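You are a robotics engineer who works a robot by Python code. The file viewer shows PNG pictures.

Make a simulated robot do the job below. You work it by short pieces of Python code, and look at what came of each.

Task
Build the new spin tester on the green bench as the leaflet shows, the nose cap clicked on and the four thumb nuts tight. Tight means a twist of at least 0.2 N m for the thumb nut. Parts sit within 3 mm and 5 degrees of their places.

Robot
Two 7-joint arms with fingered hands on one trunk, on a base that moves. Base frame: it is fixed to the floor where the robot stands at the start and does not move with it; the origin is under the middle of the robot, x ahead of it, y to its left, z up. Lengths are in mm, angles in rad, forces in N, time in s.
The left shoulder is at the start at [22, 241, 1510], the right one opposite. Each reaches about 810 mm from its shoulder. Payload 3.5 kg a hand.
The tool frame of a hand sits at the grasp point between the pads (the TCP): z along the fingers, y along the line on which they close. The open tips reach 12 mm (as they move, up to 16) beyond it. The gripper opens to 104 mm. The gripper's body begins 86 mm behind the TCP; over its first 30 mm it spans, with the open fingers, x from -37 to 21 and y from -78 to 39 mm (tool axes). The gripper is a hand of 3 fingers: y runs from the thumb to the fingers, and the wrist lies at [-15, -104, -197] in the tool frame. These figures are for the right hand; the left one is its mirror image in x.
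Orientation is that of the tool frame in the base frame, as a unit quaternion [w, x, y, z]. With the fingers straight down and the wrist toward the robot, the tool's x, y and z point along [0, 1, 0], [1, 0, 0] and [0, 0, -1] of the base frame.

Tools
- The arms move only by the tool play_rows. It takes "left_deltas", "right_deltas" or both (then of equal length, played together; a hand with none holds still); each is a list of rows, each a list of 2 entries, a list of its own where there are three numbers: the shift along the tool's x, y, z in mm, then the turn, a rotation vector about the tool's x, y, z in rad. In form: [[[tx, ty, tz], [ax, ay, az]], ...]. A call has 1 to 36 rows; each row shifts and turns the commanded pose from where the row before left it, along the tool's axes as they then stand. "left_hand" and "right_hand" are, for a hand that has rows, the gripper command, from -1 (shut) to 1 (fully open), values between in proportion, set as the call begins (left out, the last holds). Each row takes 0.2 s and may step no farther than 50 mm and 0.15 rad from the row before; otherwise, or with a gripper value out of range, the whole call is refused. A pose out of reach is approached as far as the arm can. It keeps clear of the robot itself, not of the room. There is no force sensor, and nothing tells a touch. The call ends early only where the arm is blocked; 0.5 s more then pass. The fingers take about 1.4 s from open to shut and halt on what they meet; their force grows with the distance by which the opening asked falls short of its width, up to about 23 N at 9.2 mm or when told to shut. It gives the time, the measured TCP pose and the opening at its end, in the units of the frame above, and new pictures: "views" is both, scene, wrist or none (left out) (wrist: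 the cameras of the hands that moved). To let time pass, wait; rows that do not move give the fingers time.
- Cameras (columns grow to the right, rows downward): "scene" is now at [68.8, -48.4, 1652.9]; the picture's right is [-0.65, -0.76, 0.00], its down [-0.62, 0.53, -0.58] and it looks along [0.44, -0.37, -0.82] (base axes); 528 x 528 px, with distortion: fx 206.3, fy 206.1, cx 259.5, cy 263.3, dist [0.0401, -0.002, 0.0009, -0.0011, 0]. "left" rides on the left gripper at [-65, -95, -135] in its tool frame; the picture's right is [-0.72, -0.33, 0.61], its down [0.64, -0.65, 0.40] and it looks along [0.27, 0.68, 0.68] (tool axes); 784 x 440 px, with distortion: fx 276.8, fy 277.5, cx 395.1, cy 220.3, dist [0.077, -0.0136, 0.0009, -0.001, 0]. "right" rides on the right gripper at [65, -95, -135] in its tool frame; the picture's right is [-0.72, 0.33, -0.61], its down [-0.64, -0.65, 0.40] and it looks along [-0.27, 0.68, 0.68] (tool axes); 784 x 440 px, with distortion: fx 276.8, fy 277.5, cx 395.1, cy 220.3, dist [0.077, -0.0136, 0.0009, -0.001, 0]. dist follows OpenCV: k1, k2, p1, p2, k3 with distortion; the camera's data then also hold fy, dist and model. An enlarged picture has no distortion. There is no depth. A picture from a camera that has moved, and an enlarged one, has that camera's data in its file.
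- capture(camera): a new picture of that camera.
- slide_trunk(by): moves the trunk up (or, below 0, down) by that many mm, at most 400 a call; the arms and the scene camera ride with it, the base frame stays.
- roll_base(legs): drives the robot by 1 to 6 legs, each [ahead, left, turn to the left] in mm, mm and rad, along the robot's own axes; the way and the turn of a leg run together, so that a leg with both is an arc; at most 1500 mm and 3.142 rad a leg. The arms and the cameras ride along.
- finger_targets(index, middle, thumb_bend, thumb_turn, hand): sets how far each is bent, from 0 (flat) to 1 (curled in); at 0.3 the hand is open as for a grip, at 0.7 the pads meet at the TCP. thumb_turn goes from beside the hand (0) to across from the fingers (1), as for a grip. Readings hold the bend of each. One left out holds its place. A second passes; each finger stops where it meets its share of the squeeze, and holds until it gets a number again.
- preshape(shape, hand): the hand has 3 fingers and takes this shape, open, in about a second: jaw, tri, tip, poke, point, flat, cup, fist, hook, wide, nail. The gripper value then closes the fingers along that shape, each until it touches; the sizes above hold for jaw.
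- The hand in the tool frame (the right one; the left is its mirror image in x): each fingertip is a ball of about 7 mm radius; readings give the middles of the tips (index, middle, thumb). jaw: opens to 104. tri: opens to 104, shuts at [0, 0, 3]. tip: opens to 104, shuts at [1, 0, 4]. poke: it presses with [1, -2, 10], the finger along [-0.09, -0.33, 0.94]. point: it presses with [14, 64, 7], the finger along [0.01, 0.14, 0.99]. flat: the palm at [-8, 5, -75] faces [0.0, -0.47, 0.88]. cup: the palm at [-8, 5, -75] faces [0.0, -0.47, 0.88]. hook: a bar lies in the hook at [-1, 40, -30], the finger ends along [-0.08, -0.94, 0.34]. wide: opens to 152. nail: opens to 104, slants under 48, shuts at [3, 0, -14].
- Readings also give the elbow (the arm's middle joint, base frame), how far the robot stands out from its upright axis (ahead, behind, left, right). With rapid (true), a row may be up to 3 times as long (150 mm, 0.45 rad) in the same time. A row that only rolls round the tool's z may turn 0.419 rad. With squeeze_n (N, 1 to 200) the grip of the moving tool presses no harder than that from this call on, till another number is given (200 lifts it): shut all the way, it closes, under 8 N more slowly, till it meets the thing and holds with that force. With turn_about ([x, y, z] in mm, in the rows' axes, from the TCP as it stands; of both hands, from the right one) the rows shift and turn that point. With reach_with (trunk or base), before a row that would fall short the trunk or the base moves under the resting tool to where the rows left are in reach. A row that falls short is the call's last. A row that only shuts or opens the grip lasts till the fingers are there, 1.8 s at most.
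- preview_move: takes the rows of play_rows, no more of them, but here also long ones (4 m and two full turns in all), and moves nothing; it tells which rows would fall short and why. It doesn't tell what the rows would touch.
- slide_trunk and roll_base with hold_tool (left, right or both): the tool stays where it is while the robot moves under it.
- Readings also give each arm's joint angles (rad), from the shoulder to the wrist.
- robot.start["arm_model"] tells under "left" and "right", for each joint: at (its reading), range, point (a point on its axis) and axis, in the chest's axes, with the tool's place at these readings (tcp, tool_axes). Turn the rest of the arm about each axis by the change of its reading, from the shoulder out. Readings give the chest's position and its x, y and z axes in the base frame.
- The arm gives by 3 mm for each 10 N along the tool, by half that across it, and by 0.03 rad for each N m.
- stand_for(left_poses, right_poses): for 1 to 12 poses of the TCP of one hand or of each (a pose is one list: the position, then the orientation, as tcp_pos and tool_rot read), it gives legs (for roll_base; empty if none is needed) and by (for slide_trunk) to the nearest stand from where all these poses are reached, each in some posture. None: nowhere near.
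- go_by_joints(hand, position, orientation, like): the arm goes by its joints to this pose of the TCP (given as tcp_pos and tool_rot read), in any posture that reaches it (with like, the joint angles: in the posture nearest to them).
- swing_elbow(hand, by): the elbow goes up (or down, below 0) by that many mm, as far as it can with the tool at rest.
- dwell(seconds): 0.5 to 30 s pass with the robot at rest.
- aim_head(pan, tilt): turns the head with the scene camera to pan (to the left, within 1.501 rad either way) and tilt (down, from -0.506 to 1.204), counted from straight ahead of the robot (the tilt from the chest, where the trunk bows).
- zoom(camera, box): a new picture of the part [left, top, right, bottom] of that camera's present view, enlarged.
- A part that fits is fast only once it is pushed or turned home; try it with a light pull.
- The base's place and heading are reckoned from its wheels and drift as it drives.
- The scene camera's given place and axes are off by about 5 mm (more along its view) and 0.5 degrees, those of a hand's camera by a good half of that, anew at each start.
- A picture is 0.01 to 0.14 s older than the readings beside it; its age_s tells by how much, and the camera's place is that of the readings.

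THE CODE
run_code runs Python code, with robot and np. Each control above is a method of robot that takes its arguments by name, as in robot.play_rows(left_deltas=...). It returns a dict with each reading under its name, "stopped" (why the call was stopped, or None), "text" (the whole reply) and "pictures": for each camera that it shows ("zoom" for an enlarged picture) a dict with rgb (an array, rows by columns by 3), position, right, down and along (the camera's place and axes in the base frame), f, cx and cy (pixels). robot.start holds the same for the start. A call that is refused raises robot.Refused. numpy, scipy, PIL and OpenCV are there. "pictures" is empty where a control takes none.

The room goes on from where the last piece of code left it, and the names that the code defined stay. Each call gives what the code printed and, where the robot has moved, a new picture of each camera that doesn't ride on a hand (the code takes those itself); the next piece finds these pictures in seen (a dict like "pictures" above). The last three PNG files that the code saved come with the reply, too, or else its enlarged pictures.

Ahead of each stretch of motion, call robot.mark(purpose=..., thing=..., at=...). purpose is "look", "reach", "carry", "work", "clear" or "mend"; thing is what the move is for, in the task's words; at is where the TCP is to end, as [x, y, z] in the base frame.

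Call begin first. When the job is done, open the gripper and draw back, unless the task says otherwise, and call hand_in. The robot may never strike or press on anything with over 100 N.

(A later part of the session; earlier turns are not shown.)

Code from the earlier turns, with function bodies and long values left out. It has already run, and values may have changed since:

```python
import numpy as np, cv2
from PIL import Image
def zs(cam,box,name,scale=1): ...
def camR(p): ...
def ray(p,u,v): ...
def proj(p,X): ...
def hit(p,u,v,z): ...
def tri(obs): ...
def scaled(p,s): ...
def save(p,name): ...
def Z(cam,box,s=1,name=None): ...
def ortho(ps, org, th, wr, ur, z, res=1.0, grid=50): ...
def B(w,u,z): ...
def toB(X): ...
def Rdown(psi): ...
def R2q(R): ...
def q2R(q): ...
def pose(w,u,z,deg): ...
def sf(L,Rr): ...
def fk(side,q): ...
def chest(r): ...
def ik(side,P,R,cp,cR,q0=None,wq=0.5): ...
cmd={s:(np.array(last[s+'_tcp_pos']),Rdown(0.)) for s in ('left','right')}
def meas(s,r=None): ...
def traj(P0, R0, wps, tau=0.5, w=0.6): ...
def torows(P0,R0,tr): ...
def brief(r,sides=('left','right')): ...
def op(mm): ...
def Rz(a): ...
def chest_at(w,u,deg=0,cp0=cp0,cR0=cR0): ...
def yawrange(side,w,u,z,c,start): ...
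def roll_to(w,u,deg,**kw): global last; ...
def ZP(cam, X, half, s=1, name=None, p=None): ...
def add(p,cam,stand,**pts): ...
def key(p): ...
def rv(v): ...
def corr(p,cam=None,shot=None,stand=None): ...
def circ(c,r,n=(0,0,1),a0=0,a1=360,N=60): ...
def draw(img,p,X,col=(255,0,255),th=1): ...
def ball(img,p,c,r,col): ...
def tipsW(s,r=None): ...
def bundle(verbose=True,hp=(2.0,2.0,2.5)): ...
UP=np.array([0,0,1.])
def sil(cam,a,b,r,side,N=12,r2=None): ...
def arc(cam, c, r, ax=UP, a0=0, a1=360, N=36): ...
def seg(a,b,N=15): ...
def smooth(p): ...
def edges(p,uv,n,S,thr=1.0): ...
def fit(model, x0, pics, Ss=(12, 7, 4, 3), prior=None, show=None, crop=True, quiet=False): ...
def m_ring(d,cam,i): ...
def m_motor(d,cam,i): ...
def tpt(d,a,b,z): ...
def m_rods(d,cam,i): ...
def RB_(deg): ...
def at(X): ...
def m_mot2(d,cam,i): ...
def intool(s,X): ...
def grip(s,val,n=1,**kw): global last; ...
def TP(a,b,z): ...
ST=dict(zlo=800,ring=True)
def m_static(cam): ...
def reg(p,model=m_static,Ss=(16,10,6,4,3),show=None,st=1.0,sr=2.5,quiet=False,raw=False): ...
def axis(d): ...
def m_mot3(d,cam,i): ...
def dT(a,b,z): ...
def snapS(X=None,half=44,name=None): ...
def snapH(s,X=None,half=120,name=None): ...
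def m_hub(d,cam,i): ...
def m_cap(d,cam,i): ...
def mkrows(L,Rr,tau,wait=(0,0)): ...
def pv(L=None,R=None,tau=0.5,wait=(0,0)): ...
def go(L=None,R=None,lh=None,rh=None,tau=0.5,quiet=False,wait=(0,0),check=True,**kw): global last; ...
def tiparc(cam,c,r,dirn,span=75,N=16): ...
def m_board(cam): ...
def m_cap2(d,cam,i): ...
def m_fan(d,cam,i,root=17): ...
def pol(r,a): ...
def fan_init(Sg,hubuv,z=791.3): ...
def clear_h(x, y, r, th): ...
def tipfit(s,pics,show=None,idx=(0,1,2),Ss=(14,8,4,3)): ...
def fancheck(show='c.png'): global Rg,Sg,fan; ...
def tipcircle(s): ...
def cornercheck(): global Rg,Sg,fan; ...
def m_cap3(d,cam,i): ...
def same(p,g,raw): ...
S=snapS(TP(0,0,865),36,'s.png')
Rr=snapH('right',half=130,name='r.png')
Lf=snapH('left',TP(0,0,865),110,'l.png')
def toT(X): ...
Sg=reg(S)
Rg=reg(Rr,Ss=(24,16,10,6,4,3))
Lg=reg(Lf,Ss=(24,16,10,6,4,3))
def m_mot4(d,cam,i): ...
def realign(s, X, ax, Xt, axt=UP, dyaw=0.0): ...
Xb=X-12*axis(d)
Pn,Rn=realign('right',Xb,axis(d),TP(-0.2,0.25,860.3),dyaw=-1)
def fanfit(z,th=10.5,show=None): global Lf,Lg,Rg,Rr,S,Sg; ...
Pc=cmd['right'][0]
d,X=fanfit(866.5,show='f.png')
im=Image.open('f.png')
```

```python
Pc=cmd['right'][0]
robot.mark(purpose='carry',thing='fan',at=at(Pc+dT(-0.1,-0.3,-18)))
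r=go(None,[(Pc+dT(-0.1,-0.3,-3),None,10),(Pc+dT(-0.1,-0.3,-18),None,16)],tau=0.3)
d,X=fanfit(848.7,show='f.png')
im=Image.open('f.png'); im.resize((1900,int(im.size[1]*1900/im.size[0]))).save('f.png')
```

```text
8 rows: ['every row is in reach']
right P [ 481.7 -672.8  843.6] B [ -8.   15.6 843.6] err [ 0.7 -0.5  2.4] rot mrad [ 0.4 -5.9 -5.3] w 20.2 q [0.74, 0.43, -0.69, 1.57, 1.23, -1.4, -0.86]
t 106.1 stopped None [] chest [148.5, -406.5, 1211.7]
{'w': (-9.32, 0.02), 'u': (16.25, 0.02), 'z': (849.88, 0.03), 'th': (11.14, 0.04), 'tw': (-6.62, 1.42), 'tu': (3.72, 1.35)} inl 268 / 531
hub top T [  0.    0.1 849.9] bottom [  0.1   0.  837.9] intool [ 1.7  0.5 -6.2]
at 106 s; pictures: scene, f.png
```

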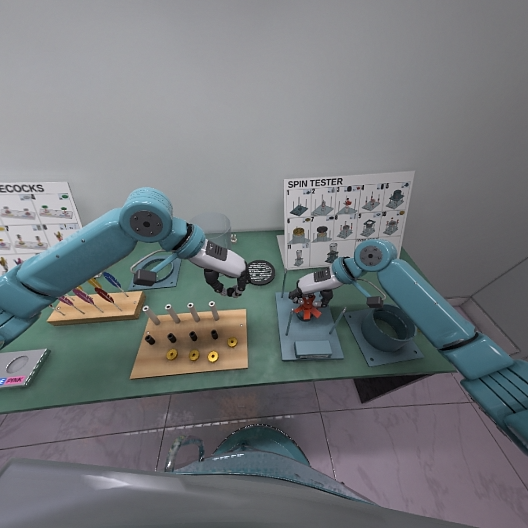

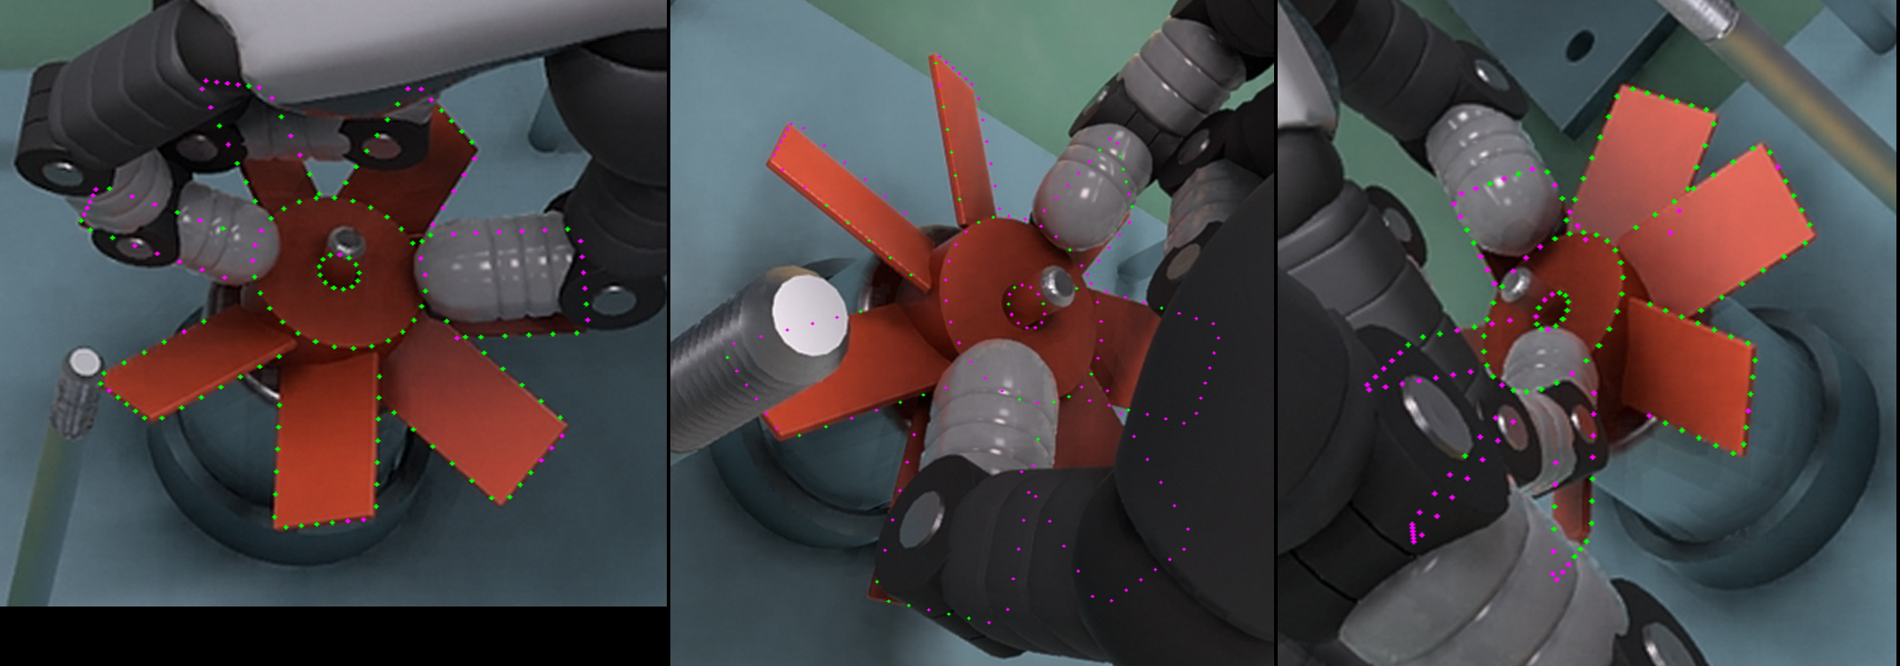

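```python
Pc=cmd['right'][0]
Pw=B(-40,-175,975)
robot.mark(purpose='clear',thing='fan',at=at(Pw))
r=go(None,[(Pc+[0,0,1.8],None,5)],rh=op(31),tau=0.2,wait=(0,1))
print(r['right_fingertips'])
assert r['right_width']>25
r=go(None,[(Pc+[0,0,12],None,40)],tau=0.2)
S=snapS(TP(0,0,865),30,'s.png')
```

```text
4 rows: ['every row is in reach']
right P [ 481.5 -672.4  843.6] B [ -8.3  15.9 843.6] err [ 0.5 -0.1  0.6] rot mrad [-1.5 -5.5 -3.3] w 31.9 q [0.74, 0.43, -0.69, 1.58, 1.23, -1.4, -0.86]
t 107.9 stopped None [] chest [148.7, -406.6, 1211.7]
[[2.2, 23.1, -12.9], [-8.8, -2.5, -56.8], [2.5, -23.6, -14.7]]
3 rows: ['every row is in reach']
right P [ 480.3 -672.5  854.7] B [ -9.4  15.5 854.7] err [-0.7 -0.2  1.5] rot mrad [-1.6 -5.4 -5.2] w 31.3 q [0.75, 0.43, -0.68, 1.6, 1.24, -1.42, -0.84]
t 108.9 stopped None [] chest [148.6, -406.5, 1211.7]
at 109 s; pictures: scene, s.png
```

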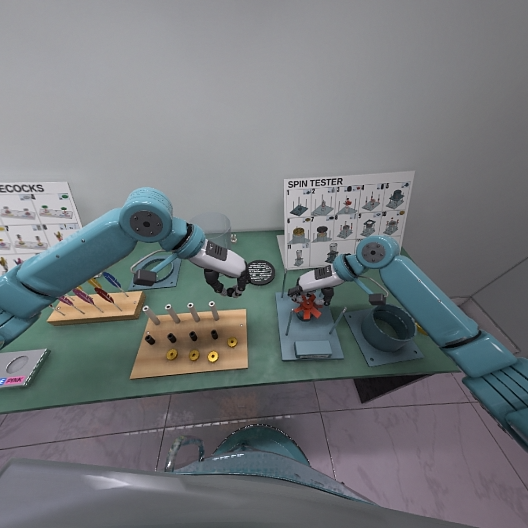

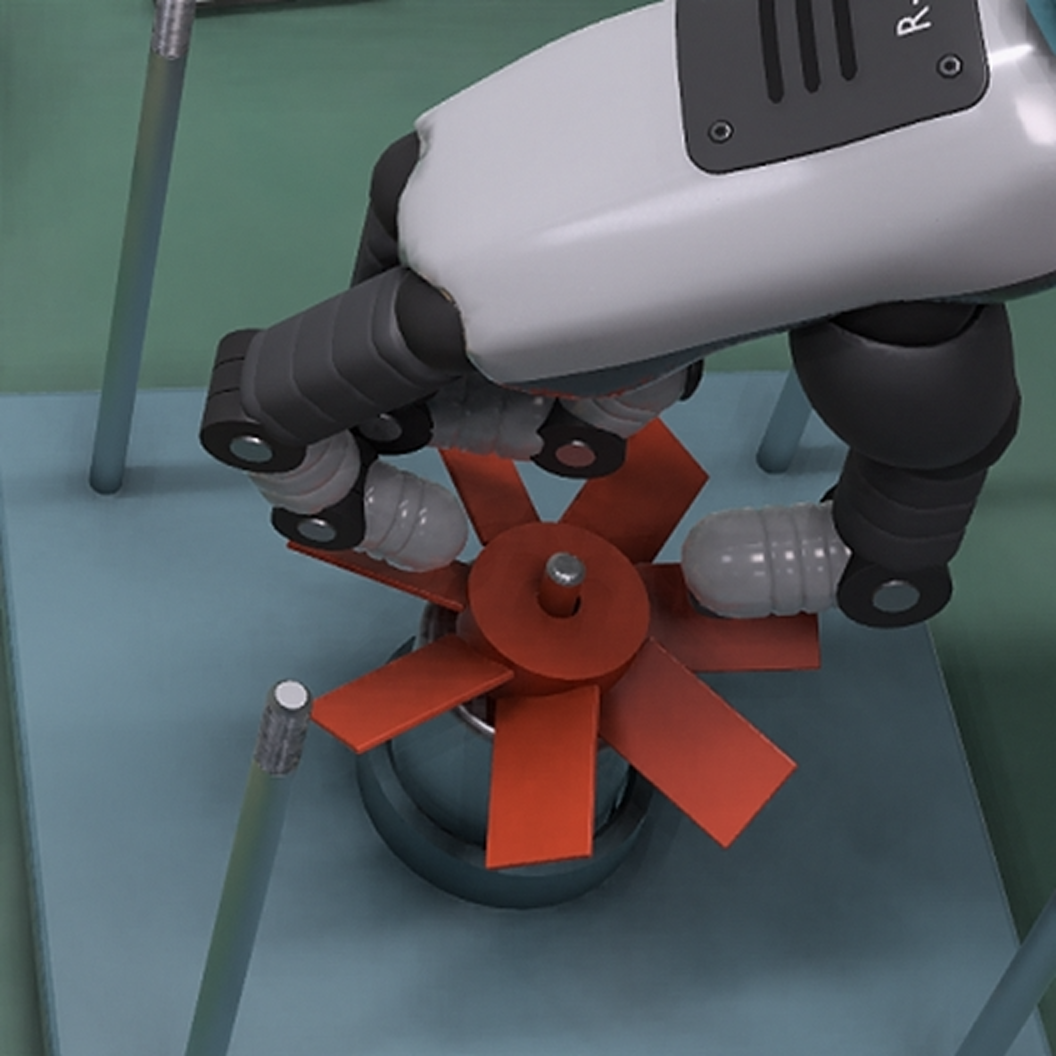

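```python
Pc=cmd['right'][0]
CAPT=np.array([3.0,-0.5,15.0])
Rl=RB_(-92); Pcap=TP(-0.1,0.1,858+7)-Rl@CAPT
robot.mark(purpose='carry',thing='nose cap',at=at(Pcap))
Rw=[(np.r_[Pc[:2],965],None,150),(B(-30,-185,975),RB_(88),200)]
Lw=[(np.r_[Pcap[:2],962],Rl,170),(np.r_[Pcap[:2],900],Rl,110),(Pcap,Rl,50)]
r=go(Lw,Rw,tau=0.5,wait=(6,0))
S=snapS(TP(0,0,865),36,'s.png'); Lf=snapH('left',half=130,name='l.png'); Rr=snapH('right',TP(0,0,865),110,'r.png')
```

```text
20 rows: ['every row is in reach']
left P [ 477.2 -671.6  878.9] B [-12.6  15.5 878.9] err [-0.3 -0.3 -1.1] rot mrad [ 3.6 -2.6 -3.9] w 7.8 q [1.04, 0.12, -1.12, 1.45, 1.08, -1.17, -0.35]
right P [ 404.  -859.4  977.2] B [ -30.5 -185.3  977.2] err [-0.6 -0.1  2.2] rot mrad [ 0.3  2.  -1.9] w 31.3 q [0.96, 0.8, -0.5, 1.48, 1.65, -1.79, -1.21]
t 113.2 stopped None [] chest [148.6, -406.6, 1211.7]
at 113 s; pictures: scene, s.png, l.png, r.png
```

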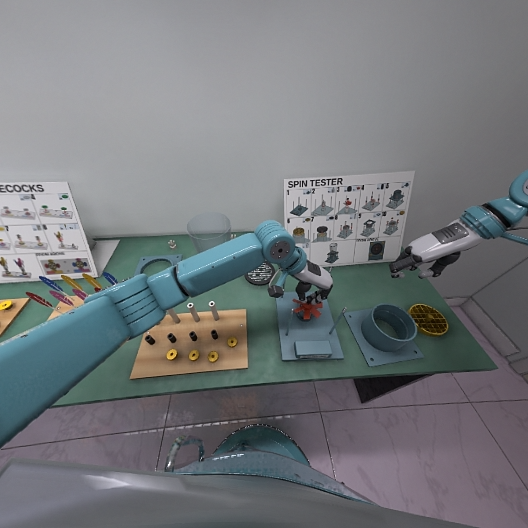

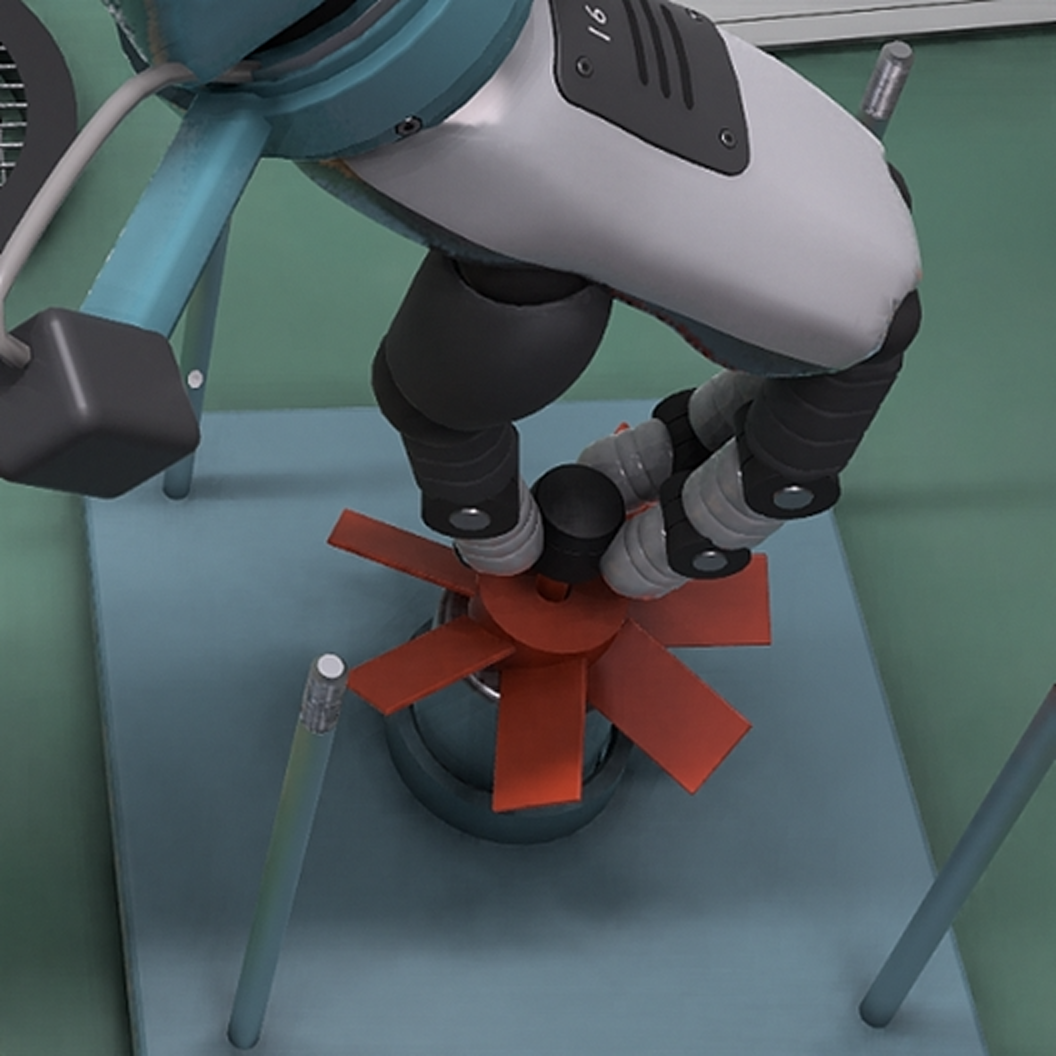

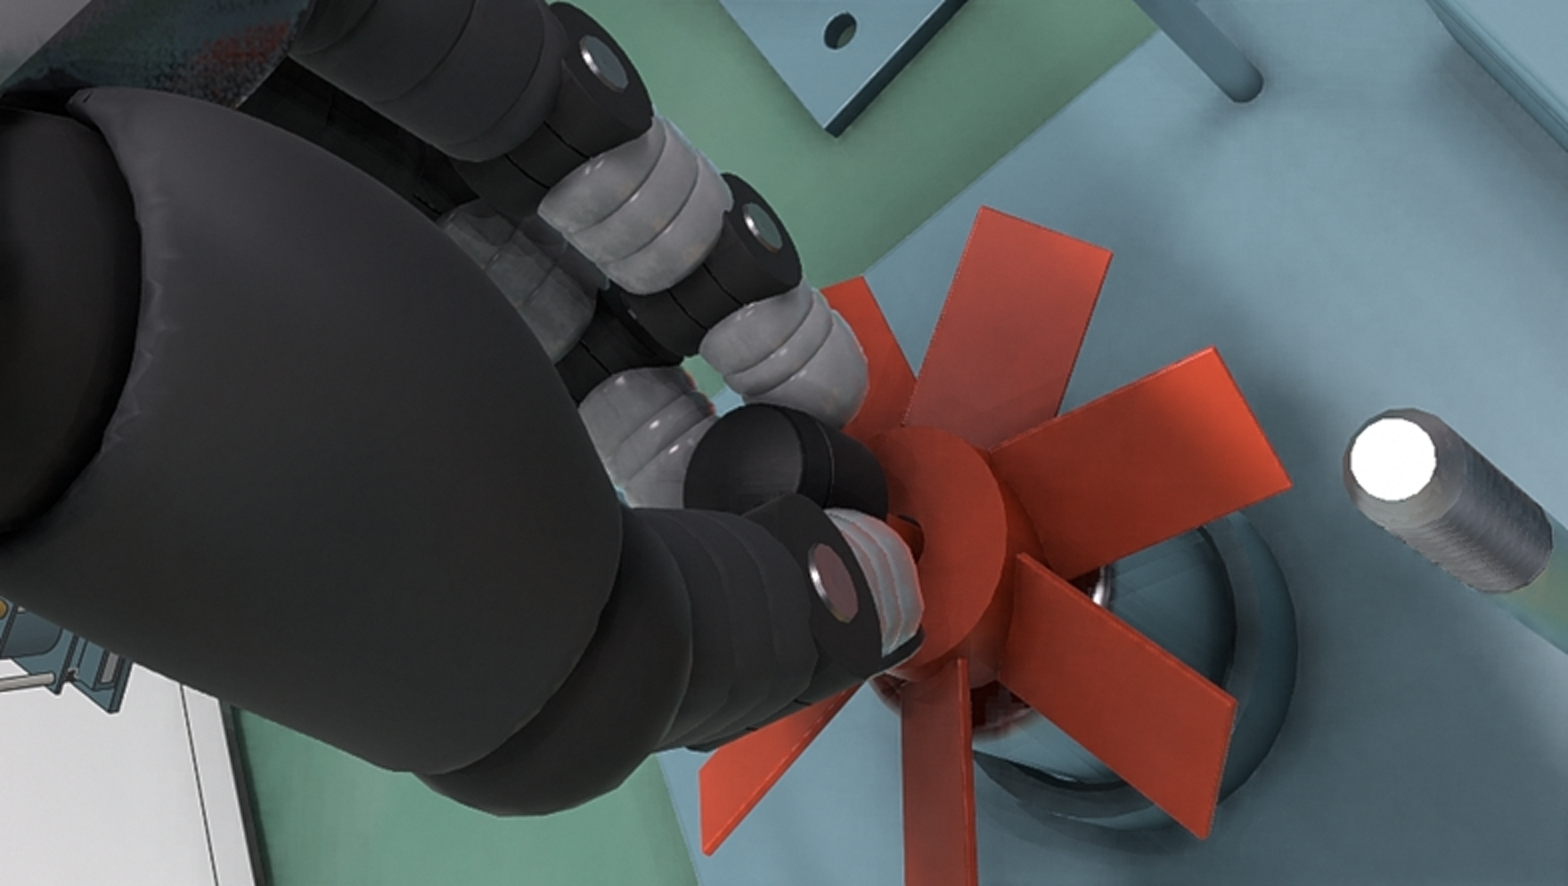

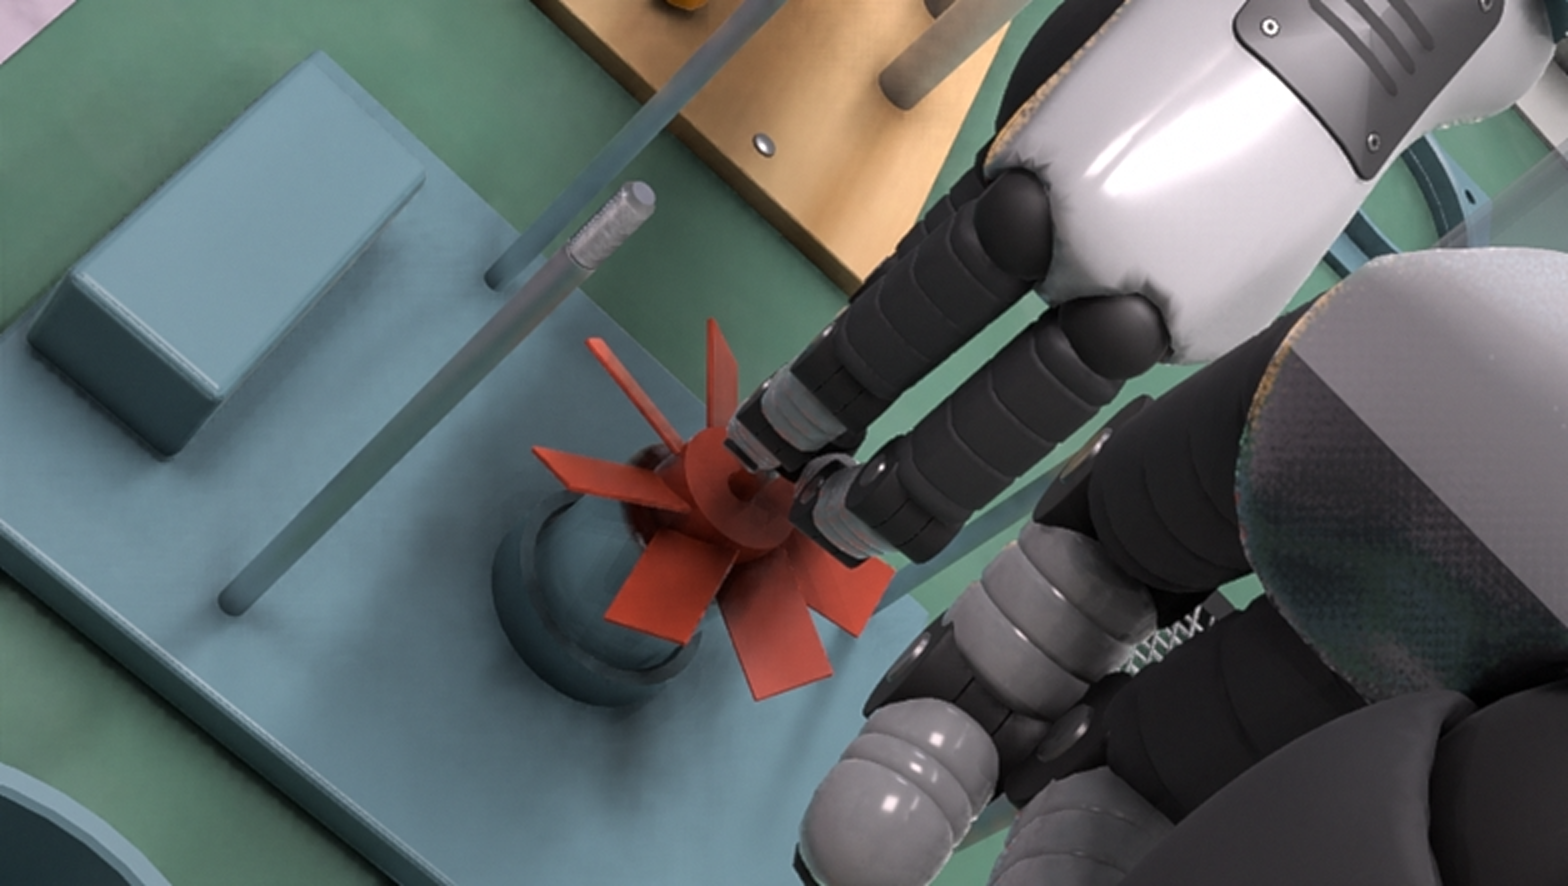

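```python
Sg=reg(S); Lg=reg(Lf,Ss=(24,16,10,6,4,3)); Rg=reg(Rr,Ss=(24,16,10,6,4,3))
c=toB(TP(0,0,850))
FANP=fit(m_fan,dict(w=c[0],u=c[1],z=849.9,th=11,tw=0,tu=0),[Sg,Rg,Lg],Ss=(24,14,8,5,3),prior=dict(tw=200,tu=200))
print(toT(B(FANP['w'],FANP['u'],FANP['z'])))
P,R=meas('left'); c=toB(P+R@CAPT)
def capfit(c,show='c.png',tilt=60):
    d=fit(m_cap2,dict(w=c[0],u=c[1],z=c[2],r=8.8,r2=8,h=13.4,h1=10.3,tw=0,tu=0),[Sg,Lg],Ss=(20,12,7,4,3),prior=dict(r=.05,r2=.1,h=.2,h1=.2,tw=tilt,tu=tilt),show=show)
    X=B(d['w'],d['u'],d['z']); print('cap bottom T',toT(X),'intool',intool('left',X)); return d,X
d,X=capfit(c)
```

```text
{'x': (-0.27, 0.26), 'y': (0.61, 0.25), 'z': (-0.82, 0.22), 'a': (-1.14, 0.47), 'b': (-0.7, 0.49), 'c': (-0.65, 0.36)} inl 121 / 188
{'x': (-0.22, 0.05), 'y': (1.05, 0.12), 'z': (-0.07, 0.24), 'a': (-0.79, 0.38), 'b': (-0.11, 0.56), 'c': (1.12, 0.54)} inl 46 / 188
{'x': (-0.08, 0.15), 'y': (0.29, 0.24), 'z': (-0.3, 0.19), 'a': (0.4, 0.64), 'b': (-3.74, 0.45), 'c': (0.3, 0.41)} inl 113 / 188
{'w': (-9.43, 0.02), 'u': (16.14, 0.02), 'z': (850.09, 0.03), 'th': (9.99, 0.03), 'tw': (-1.19, 0.94), 'tu': (1.56, 1.12)} inl 379 / 531
[ -0.1  -0.1 850.1]
{'w': (-9.28, 0.09), 'u': (16.92, 0.11), 'z': (866.71, 0.15), 'r': (8.84, 0.03), 'r2': (7.98, 0.07), 'h': (13.49, 0.12), 'h1': (10.27, 0.17), 'tw': (-38.98, 8.13), 'tu': (-20.76, 10.64)} inl 84 / 128
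cap bottom T [  0.    0.7 866.7] intool [ 3.3 -1.5 12.2]
at 113 s; pictures: c.png
```

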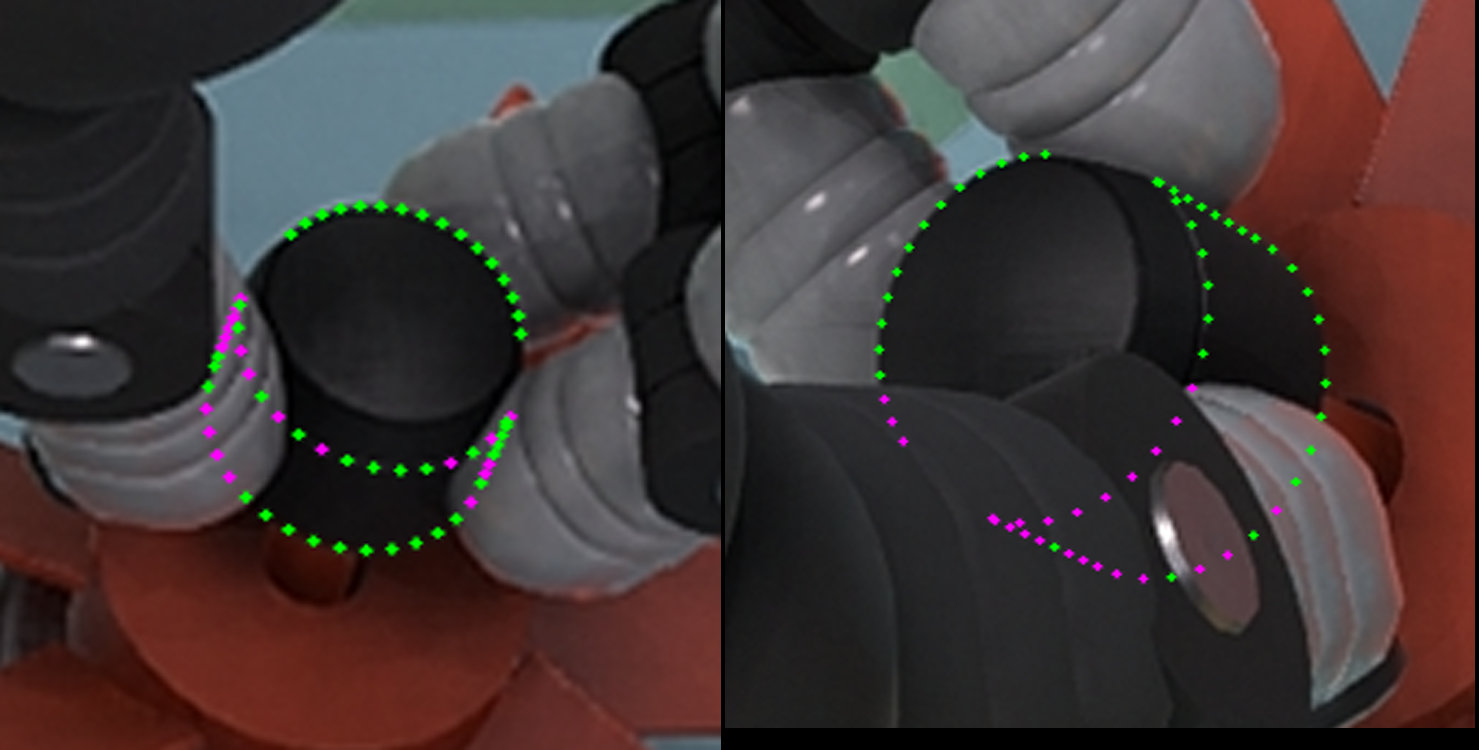

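```python
ST['more']=[lambda cam: m_fan(FANP,cam,0)]
def look(zc=865,hs=36,hl=130,hr=110,who='left',X=None):
    global S,Lf,Rr,Sg,Lg,Rg
    X=TP(0,0,zc) if X is None else X
    S=snapS(X,hs); Lf=snapH('left',meas('left')[0] if who=='left' else X,hl); Rr=snapH('right',meas('right')[0] if who=='right' else X,hr)
    Sg=reg(S,quiet=True); Lg=reg(Lf,Ss=(24,16,10,6,4,3),quiet=True); Rg=reg(Rr,Ss=(24,16,10,6,4,3),quiet=True)
ax=axis(dict(tw=d['tw']*0.7,tu=d['tu']*0.7))
Pn,Rn=realign('left',X,ax,TP(-0.1,0.0,860.2))
r=go([(Pn,Rn,14)],None,tau=0.4)
look(); d,X=capfit(toB(TP(0,0,860.2)))
```

```text
5 rows: ['every row is in reach']
left P [ 477.3 -670.9  872.4] B [-12.7  16.2 872.4] err [-0.2  0.9 -1.2] rot mrad [-0.1 -6.9 -3.8] w 7.8 q [1.02, 0.11, -1.11, 1.42, 1.1, -1.15, -0.39]
t 114.4 stopped None [] chest [148.7, -406.6, 1211.7]
{'w': (-10.36, 0.09), 'u': (17.62, 0.11), 'z': (861.44, 0.16), 'r': (8.81, 0.03), 'r2': (7.95, 0.07), 'h': (13.17, 0.12), 'h1': (10.28, 0.17), 'tw': (22.08, 8.7), 'tu': (-1.11, 10.06)} inl 71 / 128
cap bottom T [ -1.1   1.4 861.4] intool [ 2.5 -1.7 10.9]
at 114 s; pictures: scene, c.png
```

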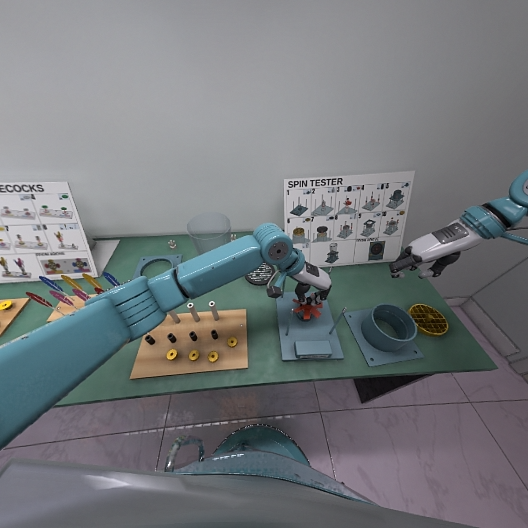

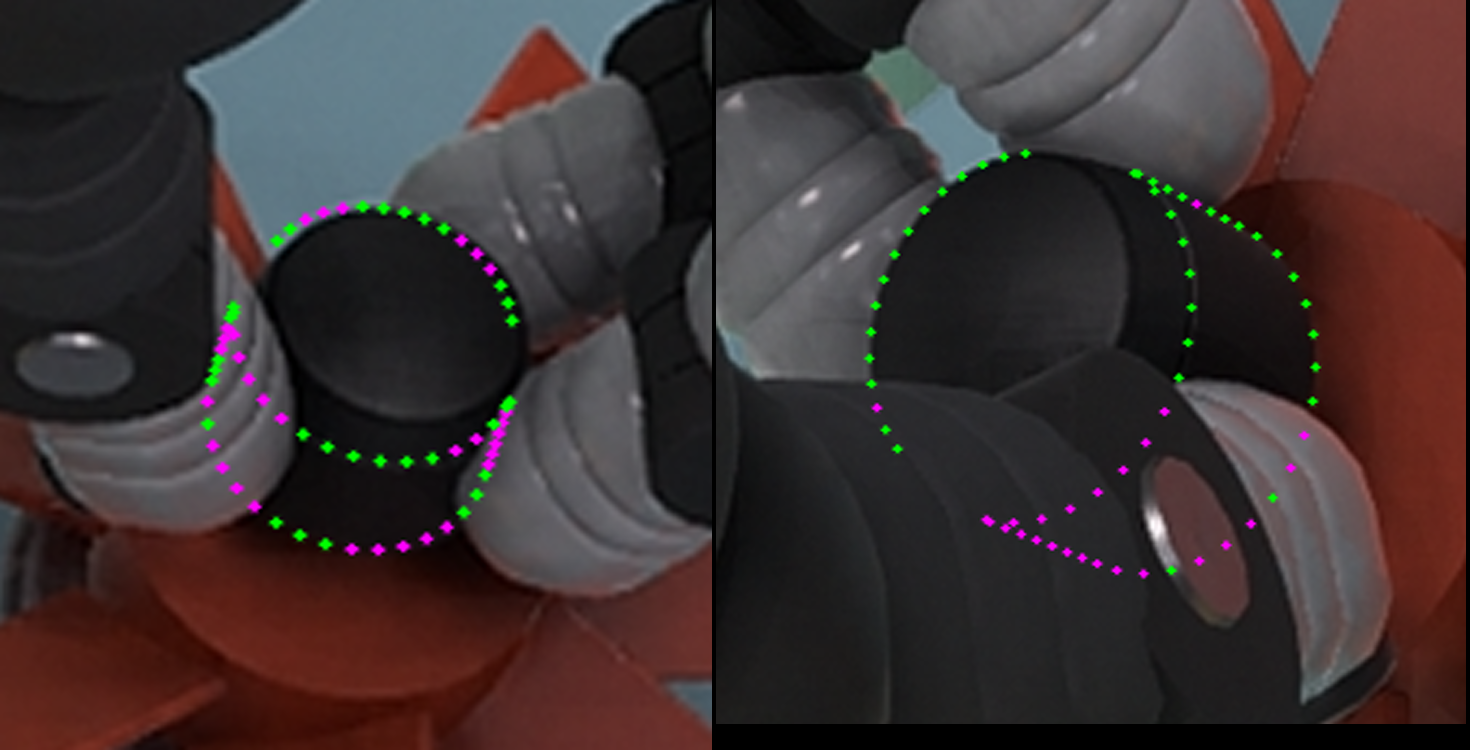

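```python
def m_cap3(d,cam,i):
    ax=axis(d); P=lambda h:B(d['w'],d['u'],d['z'])+ax*h
    if i==0: return [arc(cam,P(d['h']),d['r2'],ax,0,350,48),arc(cam,P(d['h1']),8.83,ax,-35,55,10)]
    return [arc(cam,P(d['h']),d['r2'],ax,-10,260,40),arc(cam,P(d['h1']),8.83,ax,-10,80,12),arc(cam,P(0),8.83,ax,5,80,12),sil(cam,P(0.5),P(9),8.83,1,8)]
S2=ZP('scene',TP(0,0,868),14,2); S2g=dict(corr(S2)); 
def samereg(p,pref,gref):
    q=corr(p); q0=corr(pref); Rr_=camR(gref).T@camR(q0); q=dict(q)
    q.update(position=q['position']+gref['position']-q0['position'],right=Rr_@q['right'],down=Rr_@q['down'],along=Rr_@q['along']); return q
def bright(p,g=0.55):
    q=dict(p); q['rgb']=(255*(p['rgb']/255.)**g).astype(np.uint8); q.pop('sm',None); return q
print([k for k in Sg.keys()])
```

```text
['position', 'right', 'down', 'along', 'f', 'cx', 'cy', 'age_s', 'rgb', 'cam', 'read', '_g']
at 114 s; pictures: 355_zoom.png
```

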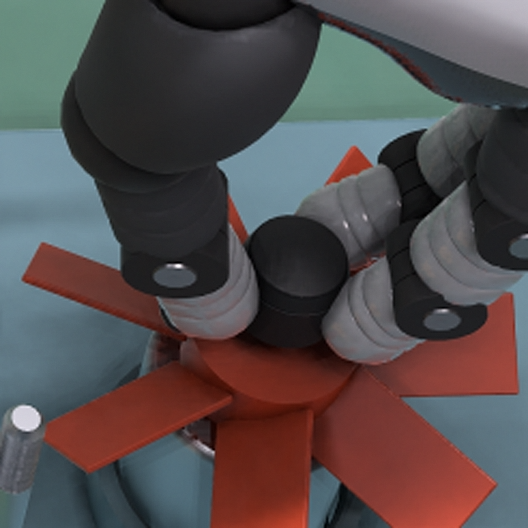

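```python
def capfit2(c,tw=0,tu=0,tilt=25):
    S2=ZP('scene',TP(0,0,866),16,2); S2g=samereg(S2,S,Sg)
    d=fit(m_cap3,dict(w=c[0],u=c[1],z=c[2],r2=8,h=13.45,h1=10.3,tw=tw,tu=tu),[S2g,Lg],Ss=(20,12,7,4,3),prior=dict(r2=.1,h=.15,h1=.15,tw=tilt,tu=tilt),show='c.png')
    X=B(d['w'],d['u'],d['z']); print('cap bottom T',toT(X),'intool',intool('left',X)); return d,X
d,X=capfit2(toB(TP(-0.5,0.5,861)))
```

```text
{'w': (-9.6, 0.06), 'u': (16.24, 0.1), 'z': (859.32, 0.13), 'r2': (7.77, 0.02), 'h': (13.64, 0.08), 'h1': (10.07, 0.09), 'tw': (26.74, 4.56), 'tu': (-18.42, 5.54)} inl 106 / 130
cap bottom T [ -0.2   0.  859.3] intool [ 3.4 -0.3 13. ]
at 114 s; pictures: c.png
```

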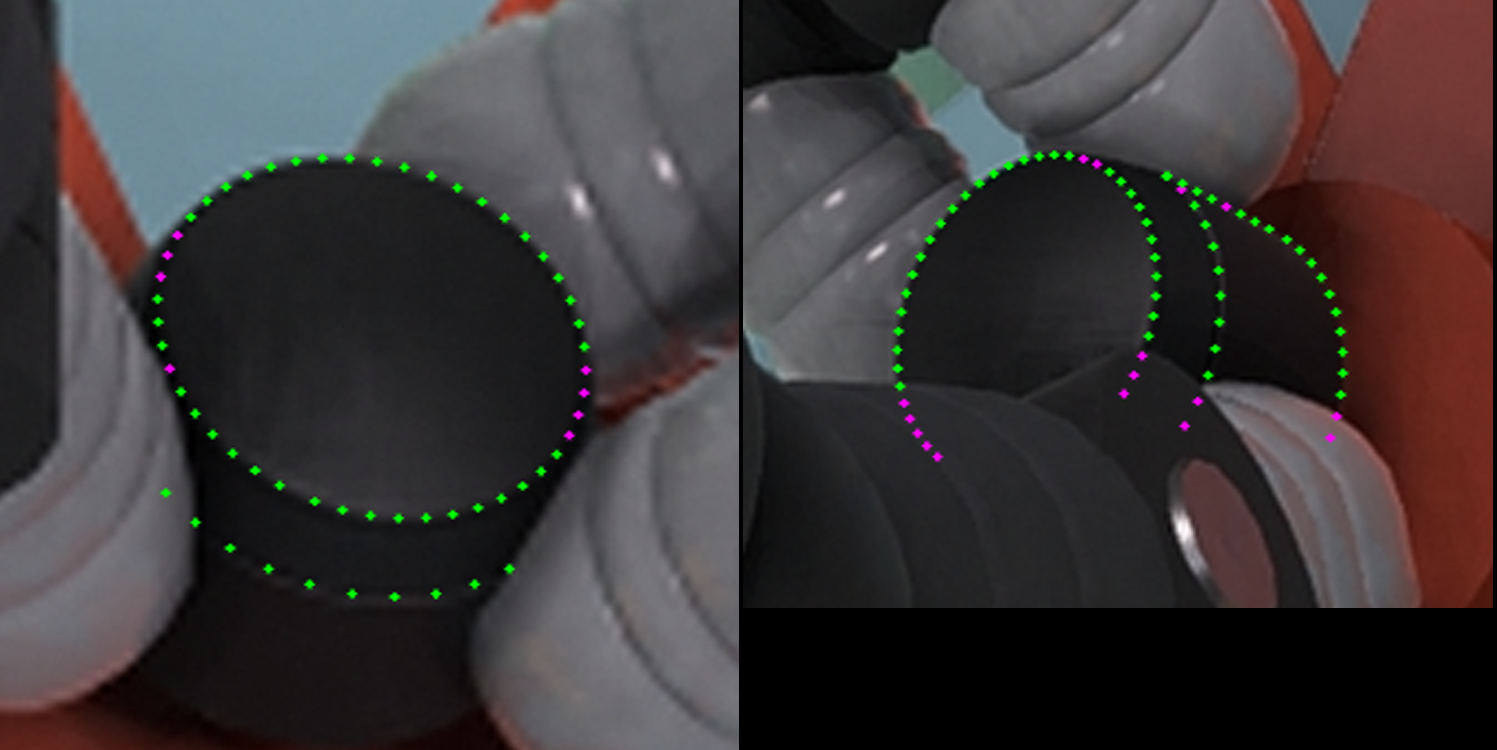

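```python
ax=axis(dict(tw=d['tw']*0.5,tu=d['tu']*0.5))
Pn,Rn=realign('left',X,ax,TP(-0.1,0.0,854.3))
r=go([(Pn,Rn,9)],None,tau=0.3)
look(); d,X=capfit2(toB(TP(0,0,854.5)))
```

```text
5 rows: ['every row is in reach']
left P [ 478.5 -671.8  867. ] B [-11.3  15.7 867. ] err [ 1.  -0.1 -1.5] rot mrad [ 1.6 -1.1 -5.6] w 7.8 q [1.01, 0.12, -1.11, 1.42, 1.09, -1.14, -0.39]
t 115.5 stopped None [] chest [148.6, -406.5, 1211.7]
{'w': (-9.22, 0.06), 'u': (15.81, 0.1), 'z': (854.37, 0.13), 'r2': (7.8, 0.02), 'h': (13.62, 0.07), 'h1': (10.12, 0.09), 'tw': (22.8, 4.38), 'tu': (-6.26, 5.59)} inl 107 / 130
cap bottom T [  0.2  -0.4 854.4] intool [ 2.2 -0.5 12.6]
at 116 s; pictures: scene, c.png
```

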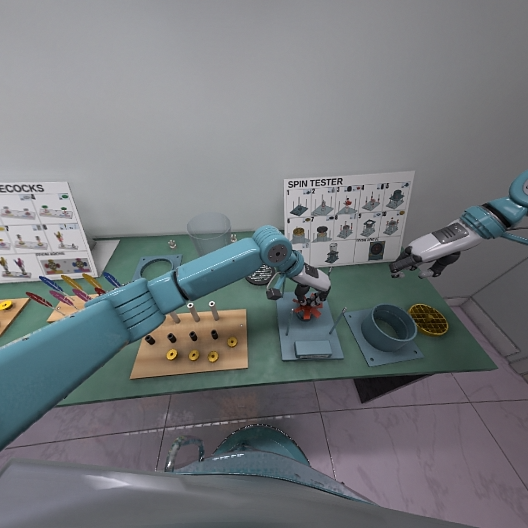

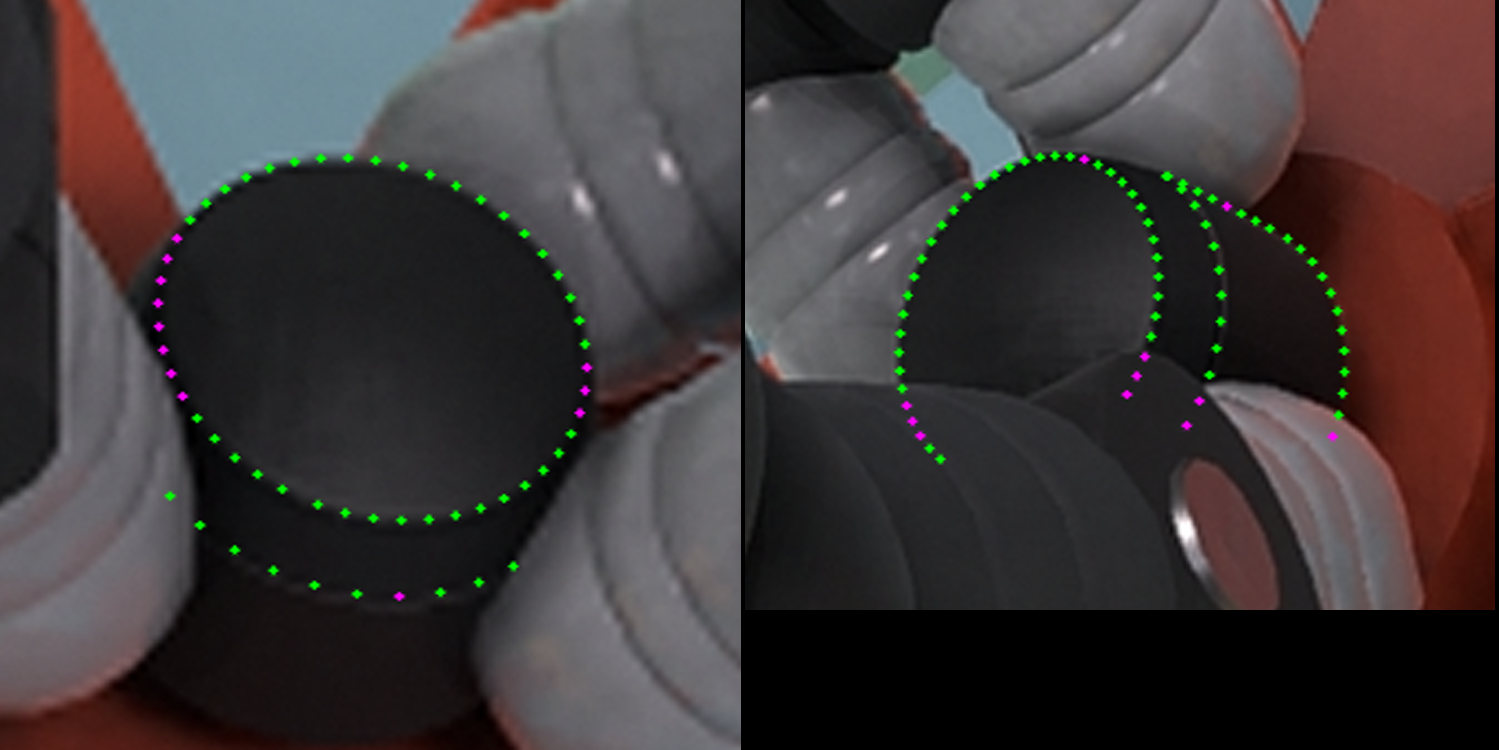

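```python
Pc=cmd['left'][0]
robot.mark(purpose='work',thing='nose cap',at=at(Pc+[0,0,-7]))
r=go([(Pc+dT(-0.2,0.3,-7),None,8)],None,tau=0.3,lh=-1,squeeze_n=18,wait=(1,0))
look(); d,X=capfit2(toB(TP(0,0,851)))
print(r['left_fingertips'])
```

```text
7 rows: ['every row is in reach']
left P [ 476.7 -671.4  862.6] B [-13.2  15.5 862.6] err [-0.7 -0.   1.1] rot mrad [-2.6 -2.4 -3.6] w 7.1 q [1.0, 0.12, -1.11, 1.42, 1.09, -1.12, -0.4]
t 117.1 stopped None [] chest [148.5, -406.4, 1211.8]
{'w': (-9.25, 0.06), 'u': (15.68, 0.12), 'z': (851.66, 0.13), 'r2': (7.7, 0.02), 'h': (13.54, 0.08), 'h1': (10.12, 0.1), 'tw': (-40.29, 4.58), 'tu': (-2.91, 6.82)} inl 89 / 130
cap bottom T [  0.1  -0.5 851.7] intool [ 4.  -0.6 10.9]
[[-5.4, 9.0, 4.3], [11.1, 7.9, 3.4], [-1.7, -12.7, 3.0]]
at 117 s; pictures: scene, c.png
```

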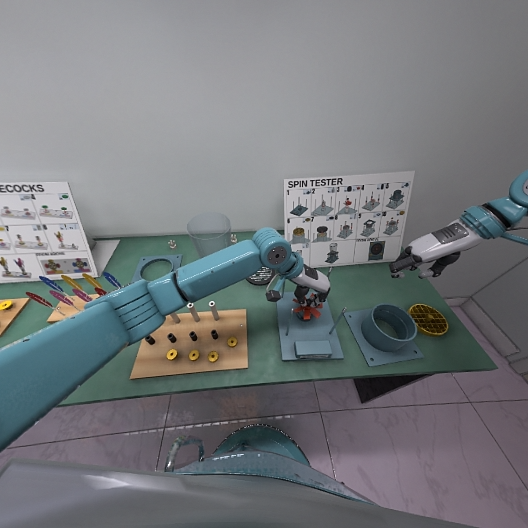

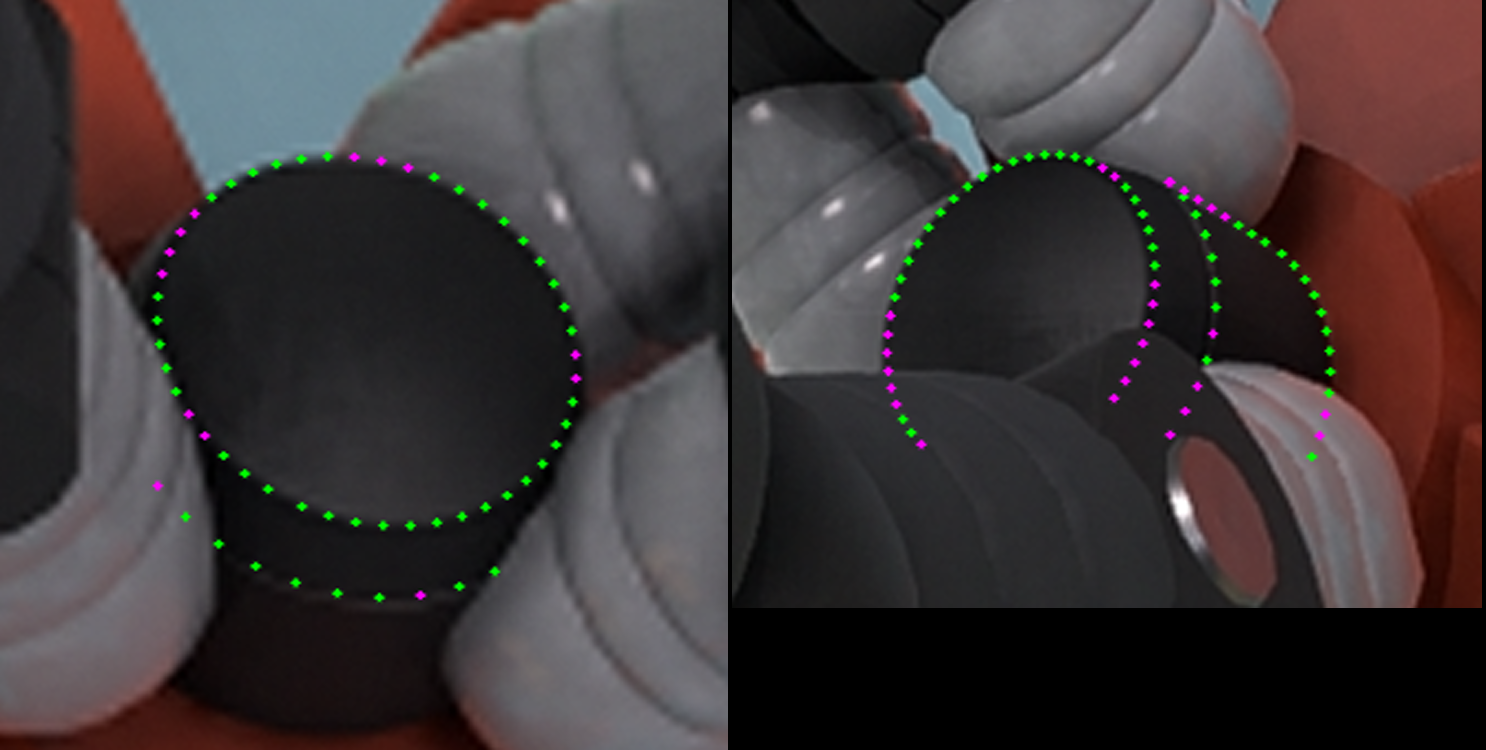

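```python
Pc,Rc=cmd['left']
Pup=Pc+Rc@[0.6,-2.0,0]; Pup[2]=884
robot.mark(purpose='work',thing='nose cap',at=at(Pup+[0,0,-15]))
r=go([(Pc+[0,0,2.5],None,10),(Pup,None,40)],None,tau=0.3,lh=op(20),wait=(2,0))
r=grip('left',-1,1,squeeze_n=200)
print(tipcircle('left'))
look(); d,X=capfit2(toB(TP(0,0,852)))
S3=snapS(TP(0,0,865),20,'s.png'); save(Lf,'l.png')
```

```text
8 rows: ['every row is in reach']
left P [ 478.8 -669.7  884.4] B [-11.6  17.8 884.4] err [ 0.2 -0.   0.4] rot mrad [-2.3 -0.4 -3.6] w 19.5 q [1.03, 0.13, -1.1, 1.46, 1.1, -1.17, -0.37]
t 120.0 stopped None [] chest [148.6, -406.5, 1211.7]
left width 0.0 tips [[-5.9, 5.1, 4.1], [10.3, 3.5, 3.1], [-1.0, -2.1, 1.6]] bend [0.7, 0.71, 0.7, 1.0] t 121.4 None
(array([2.3, 5.4]), np.float64(8.216912744609635))
{'w': (-7.68, 0.07), 'u': (15.73, 0.13), 'z': (848.94, 0.18), 'r2': (7.88, 0.03), 'h': (13.56, 0.09), 'h1': (10.28, 0.1), 'tw': (60.73, 6.32), 'tu': (-12.15, 7.16)} inl 52 / 130
cap bottom T [  1.7  -0.4 848.9] intool [ 4.4  1.  35.3]
at 121 s; pictures: scene, c.png, s.png, l.png
```

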